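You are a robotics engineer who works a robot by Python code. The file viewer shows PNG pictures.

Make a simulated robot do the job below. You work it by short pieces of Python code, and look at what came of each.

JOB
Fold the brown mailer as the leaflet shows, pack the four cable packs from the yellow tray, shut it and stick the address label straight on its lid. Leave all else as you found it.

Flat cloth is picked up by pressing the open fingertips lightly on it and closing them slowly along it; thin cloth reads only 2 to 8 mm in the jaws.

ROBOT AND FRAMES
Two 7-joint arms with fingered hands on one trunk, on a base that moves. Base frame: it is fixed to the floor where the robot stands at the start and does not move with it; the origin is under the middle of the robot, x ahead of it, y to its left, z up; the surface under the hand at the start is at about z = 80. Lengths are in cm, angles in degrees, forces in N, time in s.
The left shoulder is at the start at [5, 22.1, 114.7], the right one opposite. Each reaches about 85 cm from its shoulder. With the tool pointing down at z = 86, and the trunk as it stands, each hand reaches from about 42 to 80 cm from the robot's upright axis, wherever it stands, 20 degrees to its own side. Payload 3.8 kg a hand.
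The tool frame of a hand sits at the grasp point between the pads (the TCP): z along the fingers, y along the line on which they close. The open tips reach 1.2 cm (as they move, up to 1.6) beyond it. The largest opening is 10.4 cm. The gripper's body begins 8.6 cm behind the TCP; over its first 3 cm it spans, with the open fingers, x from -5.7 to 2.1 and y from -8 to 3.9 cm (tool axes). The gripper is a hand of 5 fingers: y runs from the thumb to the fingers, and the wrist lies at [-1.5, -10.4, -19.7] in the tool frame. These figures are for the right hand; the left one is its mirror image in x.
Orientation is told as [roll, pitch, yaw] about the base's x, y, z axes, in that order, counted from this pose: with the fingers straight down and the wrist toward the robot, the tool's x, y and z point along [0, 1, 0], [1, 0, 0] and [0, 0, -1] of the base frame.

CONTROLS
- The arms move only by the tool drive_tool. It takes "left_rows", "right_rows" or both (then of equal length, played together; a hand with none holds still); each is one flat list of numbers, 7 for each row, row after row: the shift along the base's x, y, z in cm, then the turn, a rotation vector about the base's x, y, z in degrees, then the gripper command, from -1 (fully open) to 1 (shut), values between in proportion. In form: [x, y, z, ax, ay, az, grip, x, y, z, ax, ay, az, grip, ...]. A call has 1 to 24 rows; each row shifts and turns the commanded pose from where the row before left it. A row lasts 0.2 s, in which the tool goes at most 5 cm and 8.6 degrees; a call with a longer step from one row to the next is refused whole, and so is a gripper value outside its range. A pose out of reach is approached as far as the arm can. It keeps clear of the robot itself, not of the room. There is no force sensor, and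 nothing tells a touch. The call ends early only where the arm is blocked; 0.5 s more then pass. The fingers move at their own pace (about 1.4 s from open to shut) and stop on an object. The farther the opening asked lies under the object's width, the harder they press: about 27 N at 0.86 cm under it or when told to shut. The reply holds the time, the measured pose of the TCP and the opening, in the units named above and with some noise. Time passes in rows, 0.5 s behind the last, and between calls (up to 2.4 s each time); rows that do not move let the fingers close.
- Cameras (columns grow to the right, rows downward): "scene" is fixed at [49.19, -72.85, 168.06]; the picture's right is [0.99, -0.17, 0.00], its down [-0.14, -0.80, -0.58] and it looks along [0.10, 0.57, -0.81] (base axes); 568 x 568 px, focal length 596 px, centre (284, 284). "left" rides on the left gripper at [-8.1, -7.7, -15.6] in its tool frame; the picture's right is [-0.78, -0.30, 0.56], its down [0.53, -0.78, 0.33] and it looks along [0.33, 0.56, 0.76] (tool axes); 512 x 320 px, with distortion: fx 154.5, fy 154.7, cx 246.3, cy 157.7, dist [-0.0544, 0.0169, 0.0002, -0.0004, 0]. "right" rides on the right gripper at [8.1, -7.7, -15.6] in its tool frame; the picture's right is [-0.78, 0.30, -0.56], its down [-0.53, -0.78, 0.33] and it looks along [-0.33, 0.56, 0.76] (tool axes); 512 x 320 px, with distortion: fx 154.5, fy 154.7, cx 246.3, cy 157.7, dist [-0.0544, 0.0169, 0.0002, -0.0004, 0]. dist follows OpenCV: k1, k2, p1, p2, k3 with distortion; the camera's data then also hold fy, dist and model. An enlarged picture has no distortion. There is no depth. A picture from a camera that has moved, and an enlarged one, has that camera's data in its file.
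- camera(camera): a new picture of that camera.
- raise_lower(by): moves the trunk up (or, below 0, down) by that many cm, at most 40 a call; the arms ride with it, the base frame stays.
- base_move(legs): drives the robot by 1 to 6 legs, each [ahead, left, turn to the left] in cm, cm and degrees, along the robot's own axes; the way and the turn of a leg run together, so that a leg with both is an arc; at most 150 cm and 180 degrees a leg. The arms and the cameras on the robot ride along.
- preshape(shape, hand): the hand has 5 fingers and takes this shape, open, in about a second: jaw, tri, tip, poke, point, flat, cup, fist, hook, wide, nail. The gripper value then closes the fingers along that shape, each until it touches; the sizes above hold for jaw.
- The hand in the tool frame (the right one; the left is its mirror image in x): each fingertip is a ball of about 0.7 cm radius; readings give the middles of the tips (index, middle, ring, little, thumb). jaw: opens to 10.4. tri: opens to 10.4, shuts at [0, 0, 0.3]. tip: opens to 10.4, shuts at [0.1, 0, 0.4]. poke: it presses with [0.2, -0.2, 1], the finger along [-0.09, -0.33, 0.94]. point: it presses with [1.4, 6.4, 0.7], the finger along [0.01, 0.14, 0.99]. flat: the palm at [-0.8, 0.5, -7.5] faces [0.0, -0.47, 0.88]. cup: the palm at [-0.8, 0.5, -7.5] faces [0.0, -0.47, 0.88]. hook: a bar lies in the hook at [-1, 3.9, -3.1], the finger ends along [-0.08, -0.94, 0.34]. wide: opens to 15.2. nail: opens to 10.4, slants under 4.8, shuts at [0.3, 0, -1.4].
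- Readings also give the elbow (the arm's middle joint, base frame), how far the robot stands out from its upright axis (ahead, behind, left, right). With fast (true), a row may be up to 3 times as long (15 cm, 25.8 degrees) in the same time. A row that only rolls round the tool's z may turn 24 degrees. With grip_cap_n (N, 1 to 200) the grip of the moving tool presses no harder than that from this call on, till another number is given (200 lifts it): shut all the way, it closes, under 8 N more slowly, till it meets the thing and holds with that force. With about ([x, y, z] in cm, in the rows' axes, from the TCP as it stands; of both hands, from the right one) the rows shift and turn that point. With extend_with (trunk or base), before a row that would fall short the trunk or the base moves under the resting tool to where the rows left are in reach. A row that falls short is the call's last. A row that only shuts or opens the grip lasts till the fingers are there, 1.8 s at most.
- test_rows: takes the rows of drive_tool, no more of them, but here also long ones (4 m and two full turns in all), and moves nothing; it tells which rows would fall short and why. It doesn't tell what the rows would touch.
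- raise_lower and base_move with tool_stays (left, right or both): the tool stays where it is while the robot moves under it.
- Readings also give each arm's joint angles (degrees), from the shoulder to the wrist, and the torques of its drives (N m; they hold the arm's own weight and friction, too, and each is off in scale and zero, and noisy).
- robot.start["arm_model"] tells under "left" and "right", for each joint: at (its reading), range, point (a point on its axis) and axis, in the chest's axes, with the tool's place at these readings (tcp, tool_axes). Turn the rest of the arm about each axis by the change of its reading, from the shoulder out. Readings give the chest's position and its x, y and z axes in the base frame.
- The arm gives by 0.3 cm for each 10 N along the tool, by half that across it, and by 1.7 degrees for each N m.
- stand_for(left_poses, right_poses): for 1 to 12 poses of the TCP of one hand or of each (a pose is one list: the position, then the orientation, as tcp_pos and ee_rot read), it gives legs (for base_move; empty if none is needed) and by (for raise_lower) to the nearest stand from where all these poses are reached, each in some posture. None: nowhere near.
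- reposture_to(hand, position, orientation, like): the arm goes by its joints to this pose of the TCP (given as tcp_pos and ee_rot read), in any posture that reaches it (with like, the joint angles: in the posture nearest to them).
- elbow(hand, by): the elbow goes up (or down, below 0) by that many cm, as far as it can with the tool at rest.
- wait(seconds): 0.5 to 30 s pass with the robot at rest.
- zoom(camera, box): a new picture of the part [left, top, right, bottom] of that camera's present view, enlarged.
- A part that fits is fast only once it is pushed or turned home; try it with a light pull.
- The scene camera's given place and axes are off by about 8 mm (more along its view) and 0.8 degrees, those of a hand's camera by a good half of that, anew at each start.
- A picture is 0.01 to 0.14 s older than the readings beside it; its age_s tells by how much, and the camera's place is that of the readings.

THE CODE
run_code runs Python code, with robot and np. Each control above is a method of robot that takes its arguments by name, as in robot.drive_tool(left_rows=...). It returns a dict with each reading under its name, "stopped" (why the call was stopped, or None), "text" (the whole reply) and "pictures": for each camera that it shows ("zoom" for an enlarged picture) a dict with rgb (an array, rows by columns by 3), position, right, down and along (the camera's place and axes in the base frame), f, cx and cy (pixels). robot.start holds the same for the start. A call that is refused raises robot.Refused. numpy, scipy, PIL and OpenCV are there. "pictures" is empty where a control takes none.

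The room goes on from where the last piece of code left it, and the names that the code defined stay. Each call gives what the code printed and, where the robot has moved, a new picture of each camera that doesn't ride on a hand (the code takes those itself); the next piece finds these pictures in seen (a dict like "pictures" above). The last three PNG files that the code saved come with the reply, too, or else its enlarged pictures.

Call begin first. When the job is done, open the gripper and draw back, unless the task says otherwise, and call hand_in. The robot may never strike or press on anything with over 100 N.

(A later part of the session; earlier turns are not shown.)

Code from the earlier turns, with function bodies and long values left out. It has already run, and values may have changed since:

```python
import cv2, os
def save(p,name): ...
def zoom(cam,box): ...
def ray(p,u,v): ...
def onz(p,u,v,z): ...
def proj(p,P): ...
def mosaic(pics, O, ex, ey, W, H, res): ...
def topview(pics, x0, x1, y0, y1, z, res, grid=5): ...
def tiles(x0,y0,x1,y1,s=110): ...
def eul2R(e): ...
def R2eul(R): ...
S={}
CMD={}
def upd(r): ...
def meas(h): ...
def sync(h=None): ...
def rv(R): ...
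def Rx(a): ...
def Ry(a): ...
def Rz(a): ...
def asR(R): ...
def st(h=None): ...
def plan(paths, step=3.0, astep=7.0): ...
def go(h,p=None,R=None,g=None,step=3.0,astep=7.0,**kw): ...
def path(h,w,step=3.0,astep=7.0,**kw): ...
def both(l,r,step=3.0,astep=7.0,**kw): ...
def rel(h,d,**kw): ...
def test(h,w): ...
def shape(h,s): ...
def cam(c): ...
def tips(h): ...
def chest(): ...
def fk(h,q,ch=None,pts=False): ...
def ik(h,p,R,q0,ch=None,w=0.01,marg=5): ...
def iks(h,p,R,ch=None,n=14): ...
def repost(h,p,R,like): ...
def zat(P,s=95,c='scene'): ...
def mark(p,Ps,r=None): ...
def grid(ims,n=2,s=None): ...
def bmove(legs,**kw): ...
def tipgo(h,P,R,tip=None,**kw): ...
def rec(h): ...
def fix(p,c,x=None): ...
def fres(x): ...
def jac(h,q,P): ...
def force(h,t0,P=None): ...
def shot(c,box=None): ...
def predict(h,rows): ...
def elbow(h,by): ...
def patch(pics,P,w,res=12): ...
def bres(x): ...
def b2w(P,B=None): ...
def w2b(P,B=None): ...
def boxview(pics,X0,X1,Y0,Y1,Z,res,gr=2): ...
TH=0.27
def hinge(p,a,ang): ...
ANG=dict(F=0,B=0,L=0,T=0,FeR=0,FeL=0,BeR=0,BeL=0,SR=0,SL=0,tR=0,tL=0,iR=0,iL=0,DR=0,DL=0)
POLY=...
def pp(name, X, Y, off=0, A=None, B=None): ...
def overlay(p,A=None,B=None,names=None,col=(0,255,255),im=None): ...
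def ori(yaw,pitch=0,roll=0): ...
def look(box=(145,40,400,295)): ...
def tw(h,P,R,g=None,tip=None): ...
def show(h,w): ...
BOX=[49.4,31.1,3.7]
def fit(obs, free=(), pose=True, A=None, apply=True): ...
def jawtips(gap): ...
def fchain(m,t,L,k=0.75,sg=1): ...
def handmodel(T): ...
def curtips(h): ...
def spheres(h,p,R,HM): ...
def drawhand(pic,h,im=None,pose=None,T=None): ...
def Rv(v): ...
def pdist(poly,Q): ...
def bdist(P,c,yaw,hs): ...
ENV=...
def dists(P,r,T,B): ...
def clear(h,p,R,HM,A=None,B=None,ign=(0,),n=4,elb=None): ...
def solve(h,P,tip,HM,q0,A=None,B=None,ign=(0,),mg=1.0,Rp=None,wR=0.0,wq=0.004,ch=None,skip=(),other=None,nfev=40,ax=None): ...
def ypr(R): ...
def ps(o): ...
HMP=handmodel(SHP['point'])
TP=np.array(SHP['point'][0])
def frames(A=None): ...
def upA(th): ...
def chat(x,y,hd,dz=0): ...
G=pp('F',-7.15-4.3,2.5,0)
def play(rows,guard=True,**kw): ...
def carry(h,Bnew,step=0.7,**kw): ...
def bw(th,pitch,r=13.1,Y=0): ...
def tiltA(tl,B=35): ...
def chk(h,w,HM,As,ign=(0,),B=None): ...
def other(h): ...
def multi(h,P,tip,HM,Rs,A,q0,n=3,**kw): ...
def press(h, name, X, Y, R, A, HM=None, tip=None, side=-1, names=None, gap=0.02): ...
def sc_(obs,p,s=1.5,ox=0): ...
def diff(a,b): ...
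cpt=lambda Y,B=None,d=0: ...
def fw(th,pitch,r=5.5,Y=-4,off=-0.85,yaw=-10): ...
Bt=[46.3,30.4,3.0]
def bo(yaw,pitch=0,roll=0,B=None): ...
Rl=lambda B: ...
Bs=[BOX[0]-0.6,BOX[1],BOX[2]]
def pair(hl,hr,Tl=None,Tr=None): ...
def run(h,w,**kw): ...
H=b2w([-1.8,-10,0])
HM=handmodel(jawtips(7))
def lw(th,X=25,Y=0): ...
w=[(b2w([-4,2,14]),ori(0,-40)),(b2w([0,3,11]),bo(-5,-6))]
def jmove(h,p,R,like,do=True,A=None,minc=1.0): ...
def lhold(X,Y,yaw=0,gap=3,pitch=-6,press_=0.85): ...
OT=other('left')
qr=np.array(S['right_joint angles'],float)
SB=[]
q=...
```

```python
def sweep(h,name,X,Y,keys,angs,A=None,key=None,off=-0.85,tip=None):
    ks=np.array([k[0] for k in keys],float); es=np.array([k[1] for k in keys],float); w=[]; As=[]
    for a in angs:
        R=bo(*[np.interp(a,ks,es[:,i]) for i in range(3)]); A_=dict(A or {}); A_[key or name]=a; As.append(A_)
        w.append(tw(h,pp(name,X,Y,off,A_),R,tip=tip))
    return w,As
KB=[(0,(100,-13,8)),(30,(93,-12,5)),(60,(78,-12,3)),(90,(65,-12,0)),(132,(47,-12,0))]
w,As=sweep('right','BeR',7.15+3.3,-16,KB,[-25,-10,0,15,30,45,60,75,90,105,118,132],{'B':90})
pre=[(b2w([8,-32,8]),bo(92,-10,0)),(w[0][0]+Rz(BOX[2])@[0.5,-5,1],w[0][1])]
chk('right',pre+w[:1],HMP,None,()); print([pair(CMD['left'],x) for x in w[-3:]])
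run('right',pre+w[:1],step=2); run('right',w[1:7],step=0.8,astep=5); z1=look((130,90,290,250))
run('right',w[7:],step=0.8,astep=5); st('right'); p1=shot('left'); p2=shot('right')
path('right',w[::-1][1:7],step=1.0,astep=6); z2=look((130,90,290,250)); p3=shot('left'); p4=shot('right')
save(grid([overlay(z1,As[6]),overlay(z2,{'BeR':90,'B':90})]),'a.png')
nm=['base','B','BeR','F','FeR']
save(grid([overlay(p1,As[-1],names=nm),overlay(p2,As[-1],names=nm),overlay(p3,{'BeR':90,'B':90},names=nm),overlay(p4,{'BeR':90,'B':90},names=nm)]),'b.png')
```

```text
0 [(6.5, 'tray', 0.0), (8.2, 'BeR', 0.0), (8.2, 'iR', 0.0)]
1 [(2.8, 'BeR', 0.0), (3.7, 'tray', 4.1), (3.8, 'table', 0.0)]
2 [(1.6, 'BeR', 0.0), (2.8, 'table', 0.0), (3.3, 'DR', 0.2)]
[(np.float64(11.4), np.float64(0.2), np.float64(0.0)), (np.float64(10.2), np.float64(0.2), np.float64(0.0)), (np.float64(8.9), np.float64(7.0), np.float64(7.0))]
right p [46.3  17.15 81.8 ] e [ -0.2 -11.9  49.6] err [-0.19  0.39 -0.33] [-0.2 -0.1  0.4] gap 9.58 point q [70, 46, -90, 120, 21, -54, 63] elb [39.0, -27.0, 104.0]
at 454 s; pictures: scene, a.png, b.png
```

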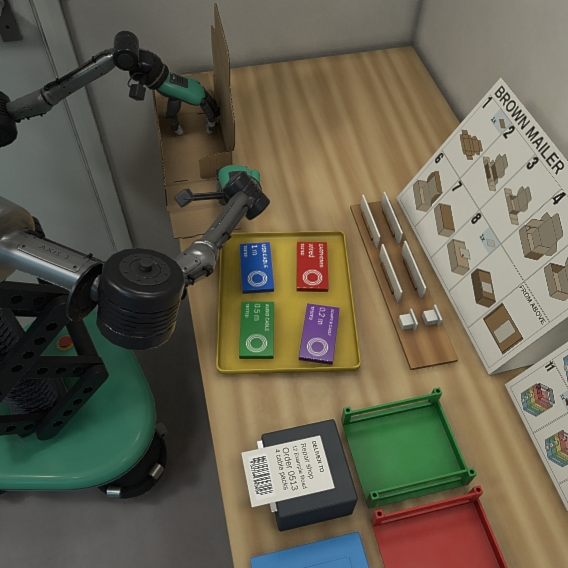

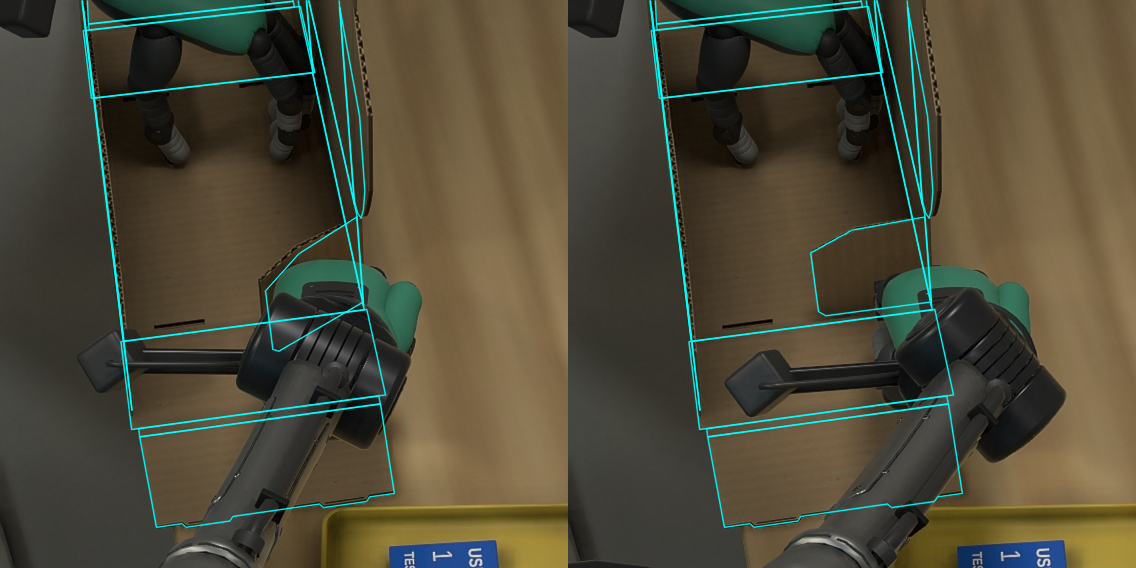

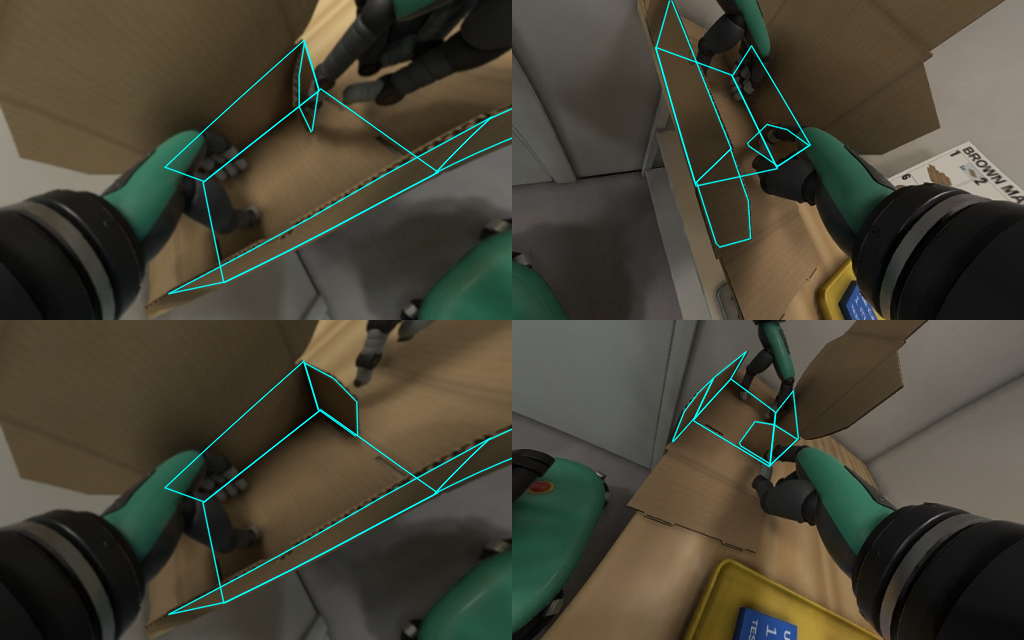

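```python
ANG.update(B=89,BeR=90,F=95)
SB=[];q=np.array(S['right_joint angles'],float)
for ph,e in [(-20,(55,-15,0)),(0,(60,-15,0)),(30,(75,-15,0)),(60,(88,-15,0)),(90,(98,-15,0)),(112,(105,-15,0)),(130,(110,-15,0))]:
    A={'FeR':ph,'F':93}; R=bo(*e); P=pp('FeR',-7.15-3.8,-11-4.8,-0.85,A); q,_=ik('right',P-R@TP,R,q)
    o=solve('right',P,TP,HMP,q,A,mg=0.7,Rp=R,wR=0.01,other=OT,nfev=20); q=o['q']; SB.append(o); print(ph,end=' '); ps(o)
```

```text
-20 c0.12 e0.02 ypr [92, -24, -19] q [36, 72, -69, 134, 19, -14, 15] elb [29, -39, 105] [(0.2, 'FeR', 0.1), (3.5, 'table', 4.1), (4.1, 'iR', 1.1)]
0 c0.04 e0.01 ypr [80, -28, -6] q [30, 72, -63, 131, 21, -11, 26] elb [28, -40, 105] [(0.3, 'FeR', 0.1), (3.0, 'table', 4.1), (3.1, 'iR', 1.1)]
30 c0.00 e0.00 ypr [77, -16, -1] q [45, 69, -67, 129, 54, -28, 5] elb [31, -38, 105] [(0.4, 'FeR', 0.1), (3.8, 'iR', 4.1), (4.1, 'table', 4.1)]
60 c0.00 e0.00 ypr [90, -15, 0] q [48, 60, -62, 115, 88, -37, -34] elb [33, -35, 103] [(0.5, 'FeR', 0.1), (3.8, 'iR', 4.1), (3.9, 'tR', 4.1)]
90 c0.00 e0.00 ypr [100, -15, 0] q [52, 50, -60, 103, 98, -48, -50] elb [35, -31, 101] [(0.5, 'FeR', 0.1), (1.8, 'DR', 5.0), (2.0, 'BeR', 0.1)]
112 c0.00 e0.00 ypr [106, -17, -5] q [51, 47, -60, 100, 99, -48, -59] elb [36, -29, 100] [(0.5, 'FeR', 0.1), (1.4, 'DR', 5.0), (1.6, 'BeR', 1.2)]
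130 c0.02 e0.00 ypr [100, -23, -1] q [47, 46, -58, 100, 102, -41, -57] elb [34, -29, 99] [(0.6, 'FeR', 0.1), (0.7, 'BeR', 1.2), (1.9, 'DR', 5.0)]
at 454 s; pictures: none, as the robot has not moved
```

```python
KF=[(-20,(84,-22,-10)),(0,(76,-22,-5)),(30,(75,-16,0)),(60,(86,-15,0)),(90,(96,-15,0)),(130,(98,-21,-2))]
w,As=sweep('right','FeR',-7.15-3.6,-15.8,KF,[-20,-10,0,15,30,45,60,75,90,105,117,128],{'F':94})
pre=[tw('right',b2w([1,-21,5]),bo(78,-14)),tw('right',b2w([-9.5,-21.5,4.5]),w[0][1])]
chk('right',pre+w[:1],HMP,None,()); print([pair(CMD['left'],x) for x in w[-3:]]); print(test('right',pre+w))
run('right',pre,step=2); run('right',w[:7],step=0.8,astep=5); z1=look((130,90,290,250))
run('right',w[7:],step=0.8,astep=5); st('right'); p1=shot('left'); p2=shot('right')
path('right',w[::-1][1:6],step=1.0,astep=6); path('right',[tw('right',b2w([0,-26,8]),bo(80,-12)),([56,-8,96],ori(60,0))],step=2); z2=look((130,90,290,250)); p3=shot('left'); p4=shot('right')
save(grid([overlay(z1,As[6]),overlay(z2,{'FeR':90,'F':92})]),'a.png')
save(grid([overlay(p1,As[-1],names=nm),overlay(p3,{'FeR':90,'F':92},names=nm)]),'b.png')
```

```text
0 [(3.7, 'tray', 1.1), (4.1, 'iR', 0.0), (4.4, 'tR', 0.0)]
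1 [(3.8, 'FeR', 0.0), (3.9, 'table', 0.0), (4.4, 'iR', 0.0)]
2 [(1.6, 'FeR', 1.2), (3.3, 'table', 0.0), (3.5, 'SR', 0.0)]
[(np.float64(11.4), np.float64(7.0), np.float64(0.2)), (np.float64(10.8), np.float64(7.0), np.float64(0.2)), (np.float64(10.3), np.float64(7.0), np.float64(0.2))]
every row is in reach
right fingertips at the last pose, as now bent (base frame): [[43.9, 22.0, 83.1], [47.6, 14.0, 86.0], [49.1, 13.8, 86.6], [50.3, 13.8, 87.0], [44.1, 18.0, 84.5]]
STOPPED stopped in row 12 (right hand): the arm was blocked; the commanded pose is now the measured one []
right p [46.95 14.19 82.02] e [ -3.5 -22.7 101.5] err [ 0.53 -1.94  0.78] [ 2.2 -1.1  0.9] gap 9.58 point q [74, 55, -91, 103, 127, -28, -71] elb [38.0, -31.0, 107.0]
Traceback (most recent call last):
  File "code78", line 7, in <module>
    run('right',w[7:],step=0.8,astep=5); st('right'); p1=shot('left'); p2=shot('right')
    ~~~^^^^^^^^^^^^^^^^^^^^^^^^^^^^^^^^
  File "code72", line 8, in run
    return path(h,w,**kw)
  File "code6", line 52, in path
    def path(h,w,step=3.0,astep=7.0,**kw): return play(plan({h:w},step,astep),**kw)
                                                  ~~~~^^^^^^^^^^^^^^^^^^^^^^^^^^^^^
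  File "code40", line 21, in play
    raise RuntimeError('stopped')
RuntimeError: stopped
at 464 s; pictures: scene, 444_zoom.png
```

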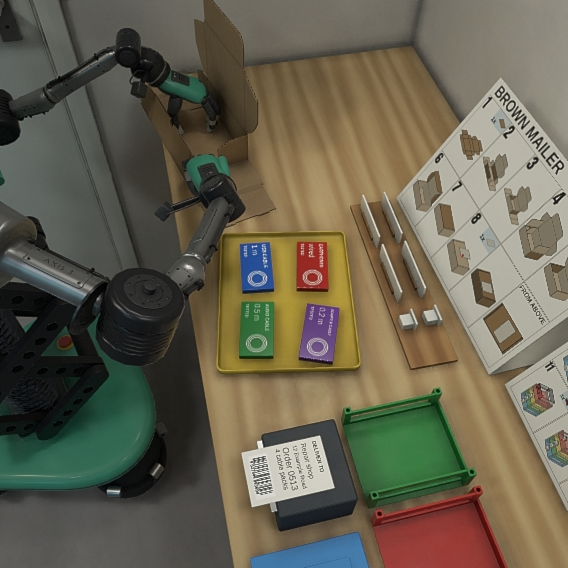

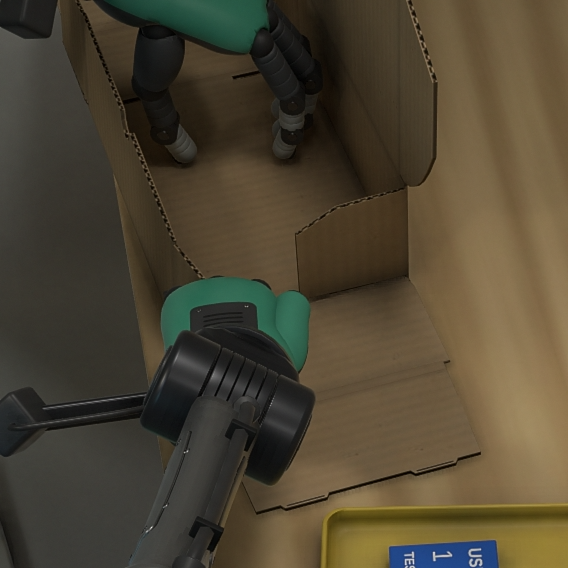

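```python
p1=shot('left'); p2=shot('right'); z1=look((130,40,330,240))
rel('right',[1,-5,1],step=1); path('right',[(CMD['right'][0]+[2,-5,5],bo(80,-12)),([56,-10,97],ori(60,0))],step=2)
z=look((130,20,350,240)); save(cv2.resize(z['rgb'],None,fx=1.5,fy=1.5,interpolation=cv2.INTER_CUBIC),'a.png'); save(grid([p1,p2,shot('left'),shot('right')]),'b.png'); st()
```

```text
left p [47.19 34.2  81.6 ] e [ 0.1 -2.  -3.1] err [0.24 0.16 0.75] [ 0.2  1.  -0.2] gap 5.0 jaw q [24, 16, -15, 108, 23, -78, -2] elb [6.0, 36.0, 89.0]
right p [56.1  -9.37 96.93] e [ 0.4  0.8 59.4] err [ 0.1   0.63 -0.07] [-0.5  0.7 -0.6] gap 0.0 point q [100, 86, -89, 115, 99, -58, -12] elb [28.0, -42.0, 115.0]
at 469 s; pictures: scene, a.png, b.png
```

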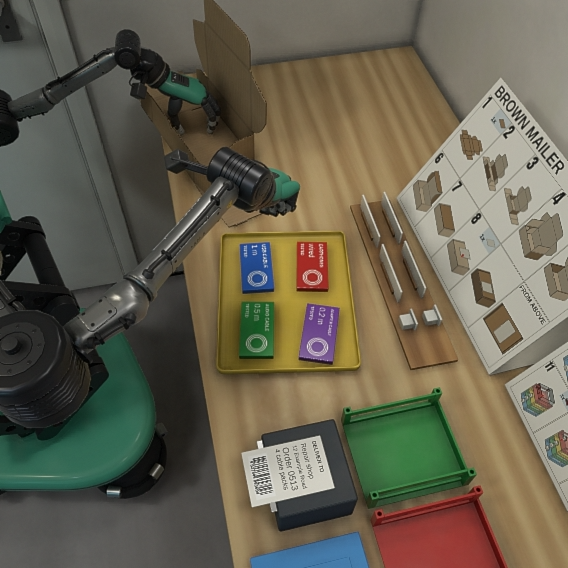

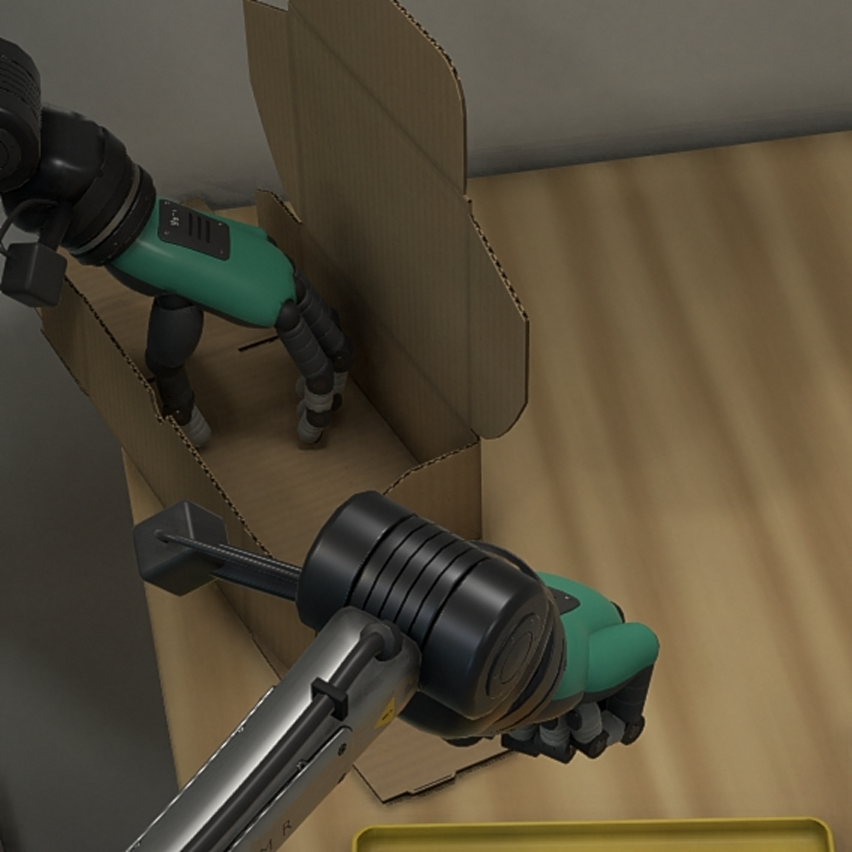

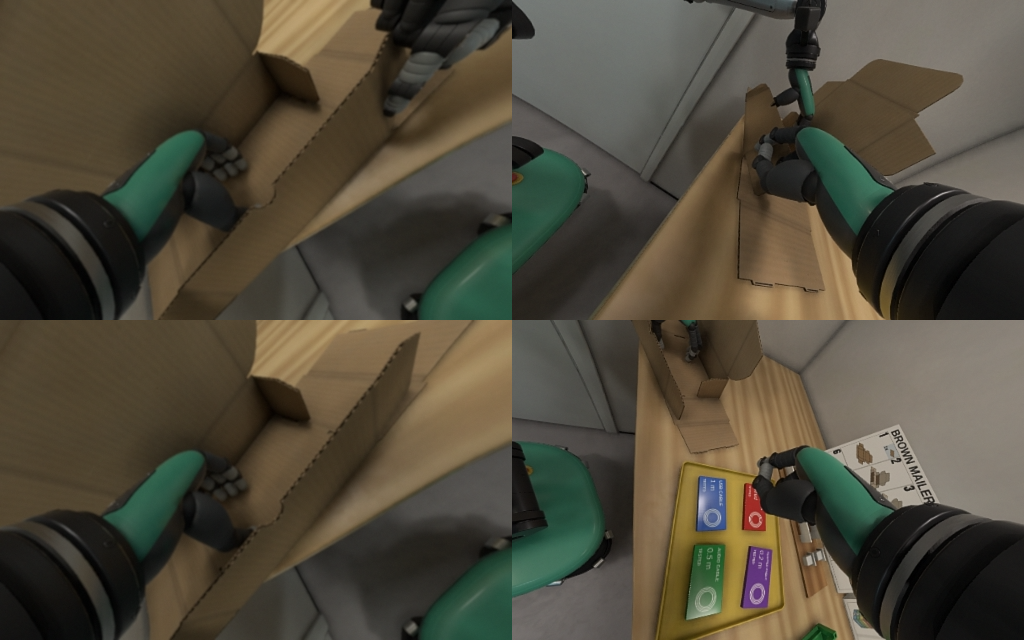

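```python
go('right',[60,-22,96],ori(40,0)); elbow('right',-8)
z=look((130,50,330,250)); save(cv2.resize(z['rgb'],None,fx=1.5,fy=1.5,interpolation=cv2.INTER_CUBIC),'a.png')
```

```text
right p [ 60.   -21.44  95.81] e [ 0.1  1.2 39.2] err [ 0.    0.56 -0.19] [-0.7  1.  -0.8] gap 0.0 point q [165, 102, -147, 108, 87, -67, -8] elb [24.0, -43.0, 109.0]
at 473 s; pictures: scene, a.png
```

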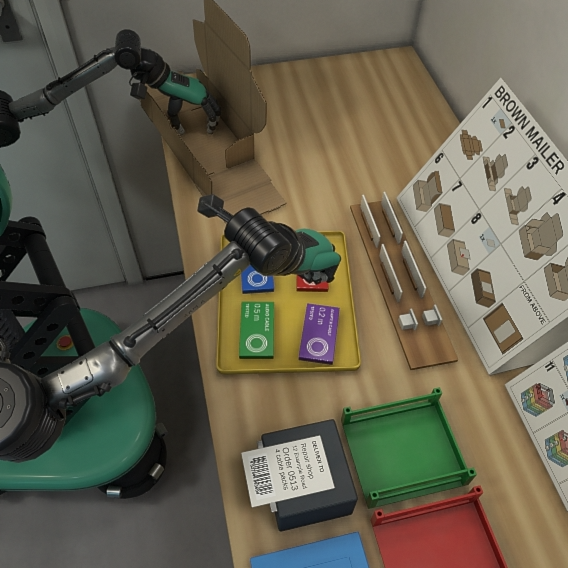

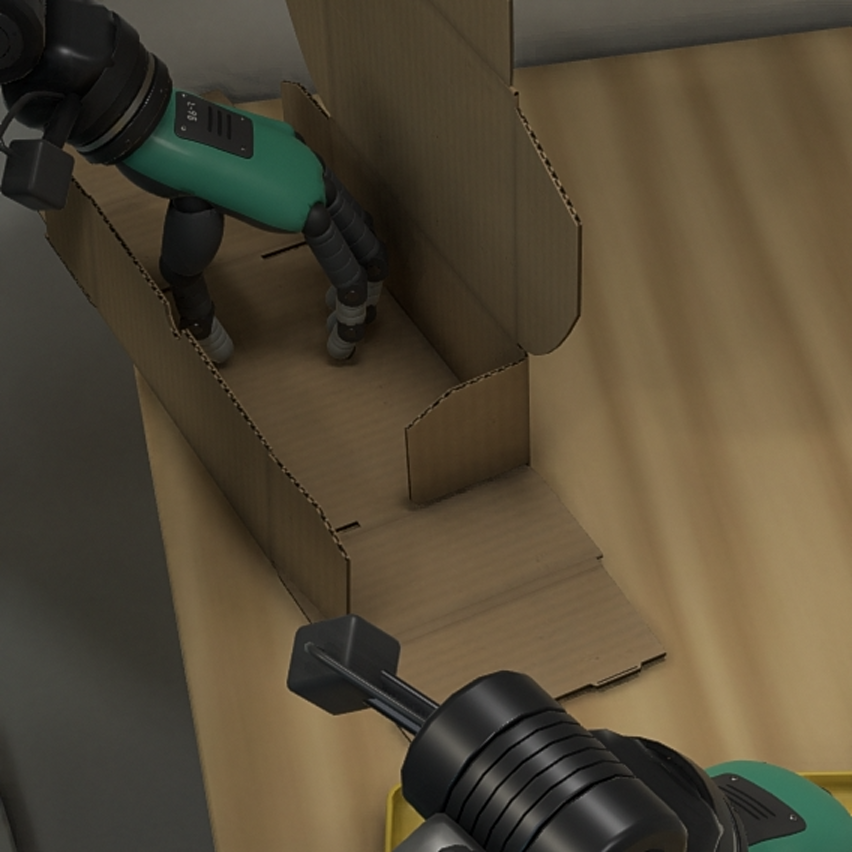

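```python
fit(sc_([('base',3.8,10.64,284,250),('iR',6.6,-26,666,654),('SR',7.3,-18.45,602,555),('SR',7.3,-11.3,530,463),('B',14.28,-11,528,355),('BeR',12.5,-17.7,406,428),('FeR',-12.5,-17.7,348,560),('F',-13.2,0,175,333),('F',-14.2,-11,275,457),('DR',25.4,-16.3,580,222),('BeL',12.5,17.7,284,82)],z),free=['F','B','BeR','FeR'])
save(overlay(z),'a.png')
jmove('right',[58,-8,100],ori(40,0),[70,55,-65,110,60,-65,20])
```

```text
fit [48.48 32.   20.61] {'F': np.float64(95.3), 'B': np.float64(88.4), 'BeR': np.float64(88.0), 'FeR': np.float64(6.7)} res [ 0.16 -0.01  0.    0.12 -0.01 -0.03  0.16  0.25 -0.1   0.03  0.06 -0.05
 -0.01 -0.02  0.13  0.05 -0.19 -0.33  0.11  0.05 -0.3  -0.07]
jmove [ 75.  81. -56. 117.  82. -65.  16.] e 0.0 worst (13.2, 'tray', 0.0) elbow y -40.6
right p [ 58.06  -8.07 100.09] e [ 0.1  0.1 39.9] err [ 0.06 -0.07  0.09] [ 0.   0.1 -0.1] gap 0.0 point q [76, 81, -56, 117, 82, -66, 17] elb [30.0, -41.0, 113.0]
at 477 s; pictures: scene, a.png
```

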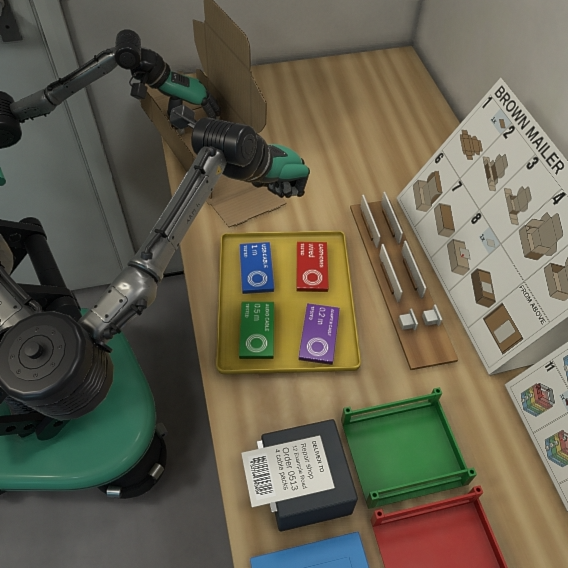

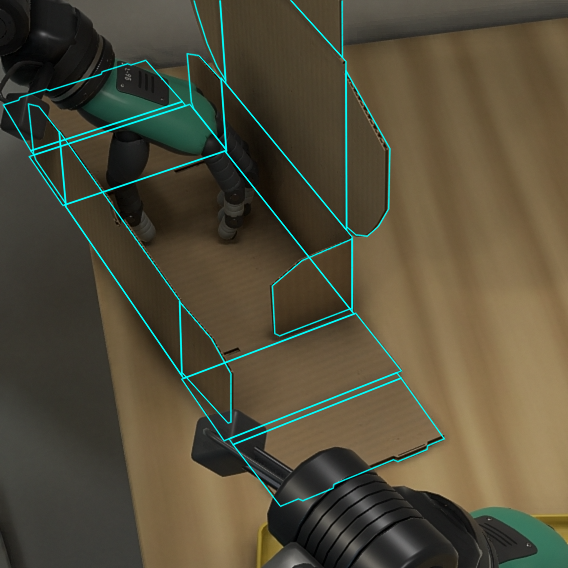

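```python
OT=other('left'); qr=np.array(S['right_joint angles'],float); print(w2b(tips('left')).round(1))
R=bo(62,-10,0)
w=[tw('right',b2w([-3,-20,12]),R),tw('right',b2w([-4,-10,10]),R),tw('right',pp('F',-12.7,-10,2.2),R)]+[tw('right',pp('F',-12.7,-10,0.85,{'F':a}),R) for a in (95,85,74)]
chk('right',w,HMP,[None]*4+[{'F':85},{'F':74}]); print([pair(CMD['left'],x) for x in w]); print(test('right',w))
q=qr
for ph,e in [(-15,(60,-8,0)),(7,(60,-8,0)),(30,(70,-8,0)),(60,(85,-8,0)),(90,(96,-8,0)),(112,(100,-12,0)),(130,(100,-15,0))]:
    A={'FeR':ph,'F':87}; R_=bo(*e); P=pp('FeR',-7.15-1.9,-11-5.0,-0.85,A); q,_=ik('right',P-R_@TP,R_,q)
    o=solve('right',P,TP,HMP,q,A,mg=0.6,Rp=R_,wR=0.02,other=OT,nfev=20); q=o['q']; print(ph,end=' '); ps(o)
```

```text
[[ 2.3  0.8  1.4]
 [ 3.   2.3  1.3]
 [ 3.6  3.8  1.8]
 [ 4.4  5.2  3. ]
 [-3.3  4.   1.3]]
0 [(8.3, 'FeR', 0.1), (10.5, 'DR', 0.1), (11.1, 'F', 0.1)]
1 [(4.1, 'FeR', 4.1), (4.4, 'F', 0.1), (7.0, 'BeR', 0.1)]
2 [(-0.1, 'FeR', 4.0), (0.9, 'F', 4.0), (4.6, 'BeR', 0.1)]
3 [(-0.3, 'F', 0.1), (0.0, 'FeR', 0.1), (6.0, 'BeR', 0.1)]
4 [(0.0, 'F', 0.1), (0.3, 'FeR', 0.1), (6.6, 'base', 0.1)]
5 [(0.3, 'F', 0.1), (0.5, 'FeR', 0.1), (6.6, 'base', 0.1)]
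[(np.float64(18.5), np.float64(7.0), np.float64(0.1)), (np.float64(9.8), np.float64(5.0), np.float64(0.0)), (np.float64(10.7), np.float64(0.2), np.float64(0.0)), (np.float64(10.5), np.float64(7.0), np.float64(5.0)), (np.float64(10.2), np.float64(7.0), np.float64(0.2)), (np.float64(9.9), np.float64(7.0), np.float64(0.2))]
every row is in reach
right fingertips at the last pose, as now bent (base frame): [[44.7, 19.5, 85.3], [46.0, 11.7, 90.1], [47.4, 11.1, 90.6], [48.6, 10.9, 91.0], [43.8, 16.3, 87.8]]
-15 c0.04 e0.01 ypr [83, -11, -10] q [52, 67, -70, 126, 53, -33, -2] elb [33, -37, 105] [(0.2, 'FeR', 0.1), (2.6, 'table', 4.1), (3.5, 'SR', 0.1)]
7 c0.02 e0.01 ypr [82, -13, -6] q [52, 66, -68, 120, 67, -30, -12] elb [33, -36, 104] [(0.2, 'FeR', 0.1), (2.5, 'table', 4.1), (2.9, 'SR', 0.1)]
30 c0.01 e0.00 ypr [91, -13, -4] q [53, 58, -63, 108, 90, -39, -40] elb [35, -34, 103] [(0.3, 'FeR', 0.1), (2.6, 'iR', 4.1), (2.7, 'table', 4.1)]
60 c0.01 e0.00 ypr [105, -12, -2] q [59, 44, -61, 87, 104, -58, -63] elb [38, -27, 101] [(0.3, 'FeR', 0.1), (2.6, 'iR', 4.1), (2.7, 'tR', 4.1)]
90 c0.00 e0.00 ypr [116, -10, 0] q [66, 32, -62, 70, 106, -70, -73] elb [40, -21, 101] [(0.3, 'FeR', 0.1), (2.0, 'BeR', 0.1), (2.3, 'DR', 5.0)]
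112 c0.00 e0.00 ypr [121, -12, 0] q [67, 27, -62, 64, 107, -73, -78] elb [40, -18, 101] [(0.4, 'FeR', 0.1), (1.2, 'BeR', 1.2), (1.3, 'DR', 5.0)]
130 c0.02 e0.00 ypr [114, -18, -2] q [59, 31, -59, 73, 108, -63, -75] elb [39, -21, 99] [(0.5, 'FeR', 0.1), (0.6, 'BeR', 1.2), (2.0, 'SR', 4.1)]
at 477 s; pictures: scene
```

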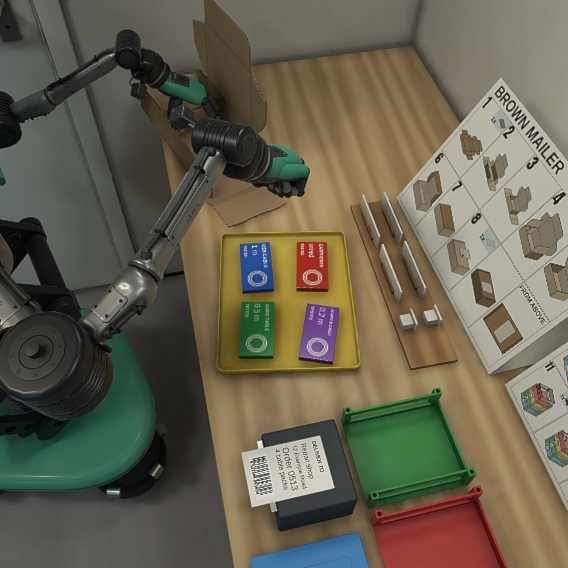

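```python
R=bo(88,-8,0)
w=[tw('right',b2w([-3,-22,12]),bo(75,-8)),tw('right',b2w([-4.5,-9,10]),R),tw('right',pp('F',-12.7,-8.5,2.0),R)]+[tw('right',pp('F',-12.7,-8.5,0.85,{'F':a}),R) for a in (95,85,73)]
chk('right',w,HMP,[None]*4+[{'F':85},{'F':73}])
run('right',w[:3],step=2); run('right',w[3:],step=0.5); path('right',[w[2],w[1]],step=1.5); z1=look((130,60,330,260))
KF=[(-20,(63,-11,-8)),(7,(62,-12,-5)),(30,(70,-12,-3)),(60,(84,-12,-2)),(90,(95,-11,0)),(112,(98,-13,0)),(130,(94,-17,-2))]
w,As=sweep('right','FeR',-7.15-2.0,-15.9,KF,[-22,-8,7,20,35,48,60,75,90,105,117,128],{'F':87})
pre=[tw('right',b2w([-9.6,-16,11]),w[0][1])]; chk('right',pre+w[:1],HMP,{'F':80},())
pre=[tw('right',b2w([-11,-17,11]),w[0][1]),tw('right',b2w([-11,-17,4]),w[0][1])]; chk('right',pre+w[:1],HMP,{'F':80},())
run('right',pre,step=2); run('right',w[:5],step=0.6,astep=5); z2=look((130,60,330,260)); st('right')
save(grid([overlay(z1,{'F':80}),overlay(z2,As[4])]),'a.png'); save(overlay(shot('left'),As[4],names=nm),'b.png')
```

```text
0 [(9.2, 'FeR', 0.1), (11.0, 'tray', 4.1), (11.2, 'DR', 0.1)]
1 [(4.3, 'F', 0.1), (4.3, 'FeR', 4.1), (4.9, 'DR', 5.0)]
2 [(0.2, 'FeR', 4.1), (0.7, 'F', 4.0), (2.7, 'BeR', 2.2)]
3 [(-0.3, 'FeR', 4.1), (-0.2, 'F', 0.1), (3.3, 'BeR', 2.2)]
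4 [(-0.2, 'FeR', 4.1), (0.2, 'F', 0.1), (4.1, 'BeR', 2.2)]
5 [(0.0, 'FeR', 4.1), (0.5, 'F', 0.1), (4.7, 'BeR', 3.2)]
0 [(3.9, 'FeR', 0.0), (5.6, 'F', 0.0), (10.3, 'SR', 0.0)]
1 [(1.4, 'table', 0.0), (2.0, 'FeR', 0.1), (2.4, 'SR', 0.0)]
0 [(4.8, 'FeR', 0.0), (6.8, 'F', 0.0), (10.4, 'table', 0.0)]
1 [(2.9, 'FeR', 0.0), (3.4, 'table', 0.0), (4.6, 'SR', 0.0)]
2 [(1.4, 'table', 0.0), (2.0, 'FeR', 0.1), (2.4, 'SR', 0.0)]
right p [50.75  9.58 80.94] e [ -2.8 -12.2  93.3] err [-0.09 -0.   -0.06] [0.2 0.  0.4] gap 0.0 point q [56, 56, -65, 104, 96, -42, -45] elb [36.0, -33.0, 103.0]
at 491 s; pictures: scene, a.png, b.png
```

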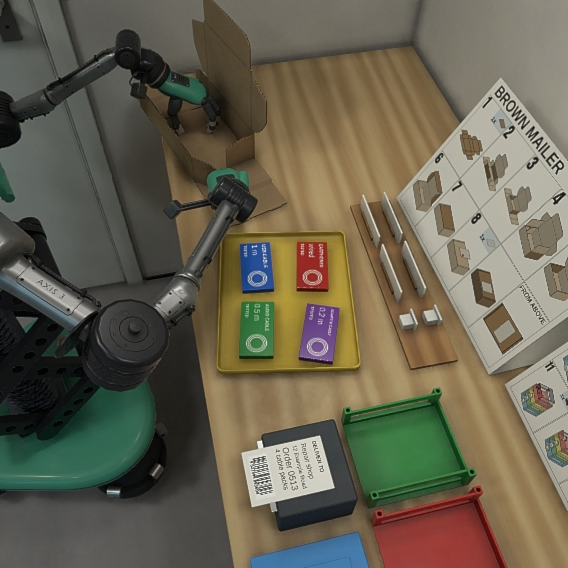

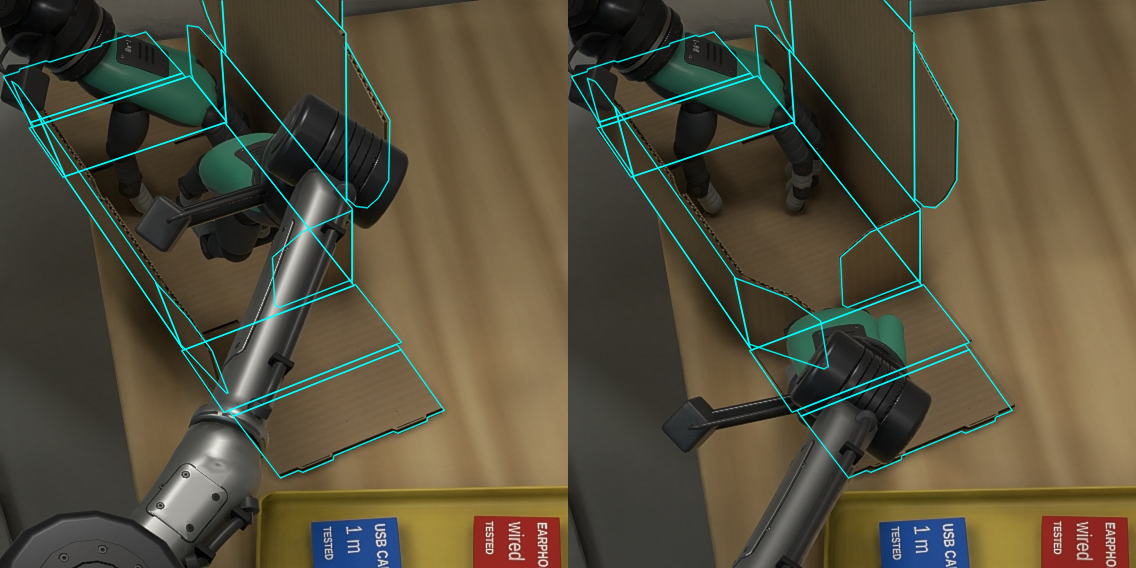

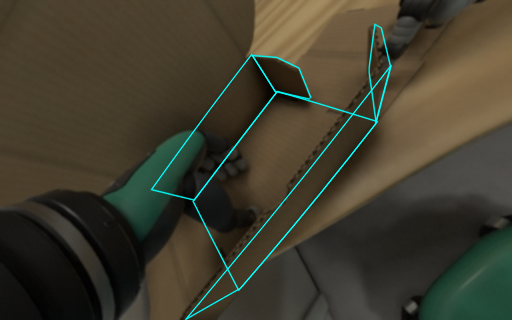

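```python
BOX[2]+=0.4
w,As=sweep('right','FeR',-7.15-2.0,-15.9,KF,[48,60,75,90,105,117,129],{'F':90})
run('right',w[:4],step=0.6,astep=5); z1=look((130,60,330,260)); p0=shot('left')
run('right',w[4:],step=0.6,astep=5); st('right'); p1=shot('left')
path('right',w[::-1][1:6],step=1.0,astep=6); path('right',[tw('right',b2w([-3,-24,9]),bo(60,-12)),([54,-10,96],ori(50,0))],step=2); z2=look((130,60,330,260)); p3=shot('left')
save(grid([overlay(z1,As[3]),overlay(z2,{'FeR':90,'F':90})]),'a.png')
save(grid([overlay(p1,As[-1],names=nm),overlay(p3,{'FeR':90,'F':90},names=nm)]),'b.png')
```

```text
right p [52.83 18.15 80.38] e [ -1.7 -16.8 115.4] err [0.05 0.04 0.02] [-0.1  0.2  0.2] gap 9.58 point q [62, 31, -63, 72, 110, -63, -76] elb [39.0, -21.0, 100.0]
at 502 s; pictures: scene, a.png, b.png
```

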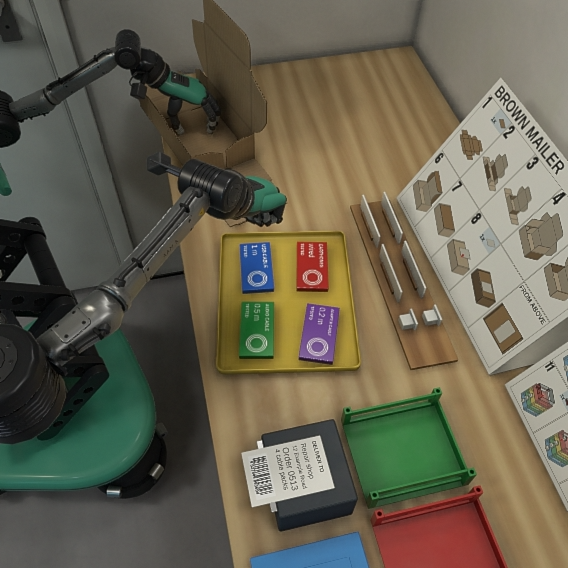

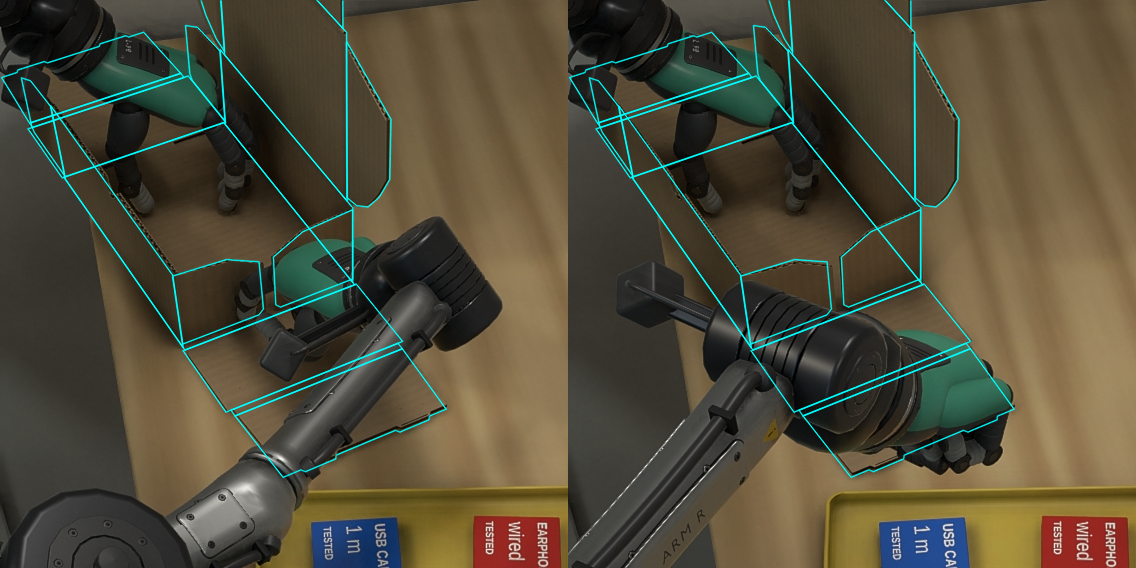

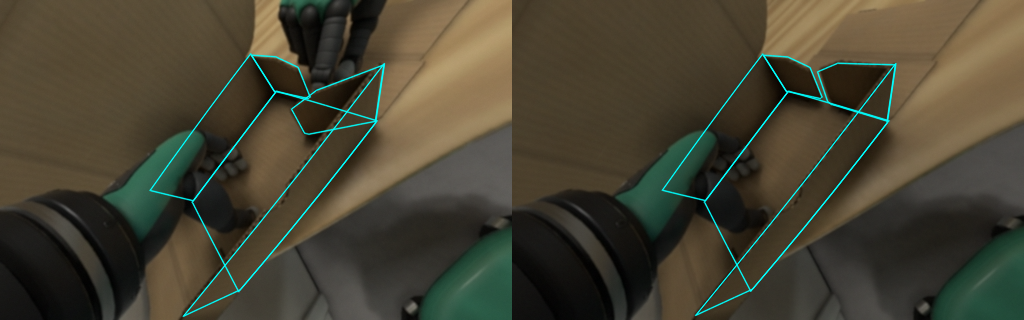

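```python
ANG.update(F=90.5,FeR=90,BeR=89,B=89)
go('left',CMD['left'][0]+[0,0,3],step=1); go('left',b2w([-1,3,13]),bo(-20,-10),step=2); st('left')
bmove([[-10,0,0]]); st()
run('left',[([27,32,98],ori(-5,-45))]); st('left')
shape('right','jaw'); HM=handmodel(jawtips(4)); R=bo(0,-2); G=pp('F',-7.15-3.8,0.5,0)
w=[(b2w([-9,-14,14]),bo(15,-5),1-4/5.2),(G+[0,0,7],R),(G,R)]
Bt=[53,21,85]; Bs=[list(b) for b in [BOX,[49.5,30.5,35],[51,28,50],[52,25,65],[52.7,22.5,77],Bt]]
Gb=w2b(G); w2=[(b2w(Gb,B),bo(0,-2,0,B)) for B in Bs[1:]]
chk('right',w,HM,None,()); print(test('right',w+w2)); print([pair(CMD['left'],x,None,jawtips(4)) for x in w+w2])
for B in Bs:
    T=frames(); Q=np.vstack([b2w((np.c_[np.array(POLY[n]),np.full(len(POLY[n]),TH/2),np.ones(len(POLY[n]))]@T[n].T)[:,:3],B) for n in POLY])
    print(B,{k:round(bdist(Q,*ENV[k]).min(),1) for k in('tray','rack','wall')},clear('left',*CMD['left'],handmodel(curtips('left')),None,B,(),1))
```

```text
left p [46.72 34.76 93.72] e [ 0.4 -9.3  1. ] err [0.24 0.32 0.72] [0.4 0.7 0.1] gap 5.02 jaw q [31, 16, -12, 120, 23, -90, 5] elb [9.0, 37.0, 89.0]
base [-7.76, -0.43, 20.3] out [59.8, 37.7, 36.2, 58.0]
left p [37.35 31.3  93.59] e [ 0.3 -9.1  0.9] err [0. 0. 0.] [0. 0. 0.] gap 5.02 jaw q [31, 16, -11, 120, 23, -90, 5] elb [-0.0, 34.0, 90.0]
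right p [ 44.86 -13.42  96.04] e [ 0.3  0.1 50.2] err [0. 0. 0.] [0. 0. 0.] gap 9.58 point q [63, 92, -52, 123, 91, -54, 2] elb [17.0, -47.0, 115.0]
Traceback (most recent call last):
  File "code85", line 5, in <module>
    run('left',[([27,32,98],ori(-5,-45))]); st('left')
    ~~~^^^^^^^^^^^^^^^^^^^^^^^^^^^^^^^^^^^
  File "code72", line 7, in run
    t_=test(h,w); assert 'every row' in t_,t_
                         ^^^^^^^^^^^^^^^^^
AssertionError: left hand would fall short: row 1 (row 1: joint 4 at its end (1 is at the shoulder); short by 2.8 cm and 8.0 degrees; the last pose is in reach with the trunk moved by 5.0 cm; with extend_with the robot looks for a place from which the rows are in reach)
left fingertips at the last pose, as now bent (base frame): [[29.3, 31.2, 100.0], [29.5, 32.9, 100.0], [29.3, 34.5, 100.2], [28.8, 36.2, 101.2], [24.7, 32.1, 95.4]]
at 507 s; pictures: scene
```

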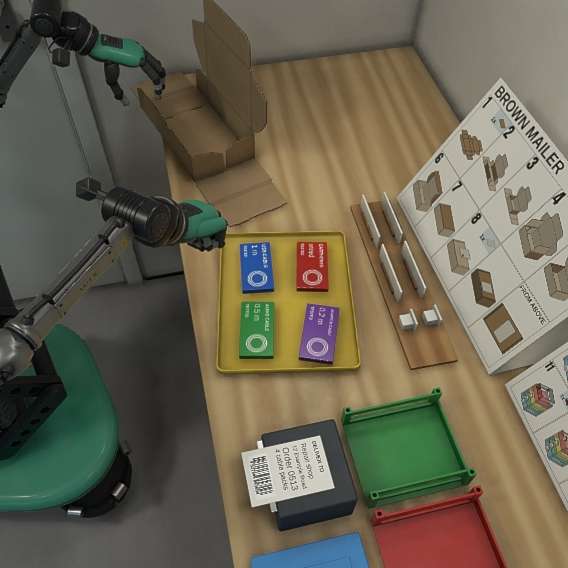

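```python
run('left',[([33,33,95],ori(-3,-55)),([22,34,92],ori(-5,-70))]); st('left')
shape('right','jaw'); HM=handmodel(jawtips(4)); R=bo(0,-2); G=pp('F',-7.15-3.8,0.5,0)
w=[(b2w([-9,-14,14]),bo(15,-5),1-4/5.2),(G+[0,0,7],R),(G,R)]
Bt=[53,21,85]; Bs=[list(b) for b in [BOX,[49.5,30.5,35],[51,28,50],[52,25,65],[52.7,22.5,77],Bt]]
Gb=w2b(G); w2=[(b2w(Gb,B),bo(0,-2,0,B)) for B in Bs[1:]]
chk('right',w,HM,None,()); print(test('right',w+w2)); print([pair(CMD['left'],x,None,jawtips(4))[0] for x in w+w2]); show('right',w+w2)
for B in Bs:
    T=frames(); Q=np.vstack([b2w((np.c_[np.array(POLY[n]),np.full(len(POLY[n]),TH/2),np.ones(len(POLY[n]))]@T[n].T)[:,:3],B) for n in POLY])
    print(B,{k:round(float(bdist(Q,*ENV[k]).min()),1) for k in('tray','rack','wall')},clear('left',*CMD['left'],handmodel(curtips('left')),None,B,(),1))
```

```text
left p [22.03 33.95 91.81] e [  0.4 -70.1  -5.2] err [ 0.03 -0.05 -0.19] [ 0.1 -0.1  0.2] gap 5.02 jaw q [-46, 57, 7, 130, 50, 39, -10] elb [-29.0, 41.0, 103.0]
0 [(6.1, 'F', 0.0), (6.2, 'FeR', 0.0), (10.2, 'BeR', 0.0)]
1 [(3.5, 'F', 1.0), (8.3, 'FeR', 3.0), (8.6, 'L', 1.2)]
2 [(1.9, 'F', 0.0), (2.7, 'base', 1.0), (2.9, 'table', 4.0)]
every row is in reach
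right fingertips at the last pose, as now bent (base frame): [[51.6, 19.9, 83.8], [53.3, 19.4, 83.7], [55.0, 19.4, 83.9], [56.4, 18.7, 85.6], [51.1, 8.3, 83.5]]
[np.float64(20.4), np.float64(10.0), np.float64(5.4), np.float64(7.5), np.float64(13.6), np.float64(21.0), np.float64(27.2), np.float64(30.3)]
1 0.0 elb [ 25. -40. 109.] wr [ 38. -11. 115.] [ 68.  69. -56. 123.  66. -65.  29.]
3 0.0 elb [ 31. -30. 106.] wr [ 37.   1. 113.] [ 73.  45. -63. 115.  48. -75.  45.]
5 0.0 elb [ 32. -19. 105.] wr [ 35.  13. 112.] [ 76.  23. -70. 100.  37. -82.  58.]
7 0.0 elb [ 30.  -8. 105.] wr [ 32.  25. 110.] [ 79.   1. -74.  78.  31. -86.  68.]
9 0.0 elb [ 29.  -8. 103.] wr [ 32.  25. 103.] [ 74.   1. -78.  74.  27. -79.  71.]
11 0.0 elb [ 31. -16. 103.] wr [ 38.  16. 103.] [ 73.  17. -76.  84.  38. -64.  47.]
13 0.0 elb [ 32. -20. 103.] wr [ 43.  11. 103.] [ 73.  26. -74.  85.  53. -55.  22.]
15 0.01 elb [ 31. -23. 103.] wr [ 50.   4. 103.] [ 70.  30. -66.  77.  77. -55. -19.]
16 0.0 elb [ 31. -23. 103.] wr [ 52.   3. 103.] [ 70.  30. -63.  71.  85. -60. -35.]
[48.48484698980004, 31.9986463951338, 21.008992605778296] {'tray': 2.1, 'rack': 12.1, 'wall': -0.9} [(12.7, 'wall', 6.0)]
[49.5, 30.5, 35] {'tray': 3.1, 'rack': 7.9, 'wall': 1.9} [(12.7, 'wall', 6.0)]
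[51, 28, 50] {'tray': 4.8, 'rack': 6.1, 'wall': 7.5} [(11.0, 'iL', 4.0)]
[52, 25, 65] {'tray': 7.3, 'rack': 2.6, 'wall': 15.0} [(9.4, 'iL', 4.0)]
[52.7, 22.5, 77] {'tray': 10.1, 'rack': 2.4, 'wall': 22.1} [(10.3, 'iL', 4.0)]
[53, 21, 85] {'tray': 10.9, 'rack': 4.3, 'wall': 27.0} [(10.8, 'iL', 4.0)]
at 511 s; pictures: scene
```

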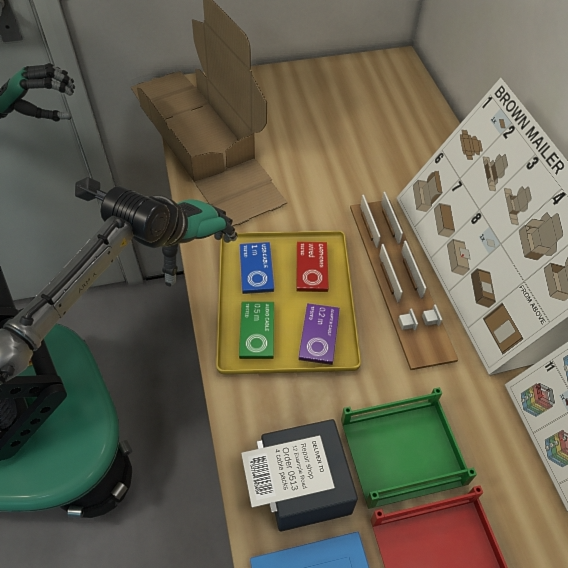

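```python
elbow('left',-5)
Bs=[list(b) for b in [BOX,[49.3,30.7,33],[50,28.5,50],[50.8,26,65],[52,23,77],[52.5,21,85]]]
run('right',w[:2],step=2.5); run('right',w[2:],step=1.2); go('right',g=1,grip_cap_n=25); st('right')
rel('right',[0,0,0.15])
for B in Bs[1:3]: carry('right',B)
z=look((110,0,370,260)); save(overlay(z),'a.png'); st('right')
```

```text
left p [22.02 33.97 91.8 ] e [  0.6 -69.9  -5.3] err [ 0.02 -0.03 -0.2 ] [0.2 0.1 0.3] gap 5.02 jaw q [-42, 41, 10, 130, 23, 30, 11] elb [-32.0, 35.0, 99.0]
right p [41.44 30.13 83.9 ] e [ 0.  -2.  21.4] err [-0.22  0.22 -0.03] [0.  0.  0.4] gap 0.02 jaw q [72, 0, -76, 74, 25, -80, 70] elb [29.0, -8.0, 102.0]
right p [44.85 23.49 84.03] e [-0.4 -2.1 50.1] err [-0.19  0.12 -0.05] [-0.2 -0.4  0.1] gap 0.02 jaw q [72, 21, -74, 87, 42, -61, 36] elb [32.0, -18.0, 103.0]
at 527 s; pictures: scene, a.png
```

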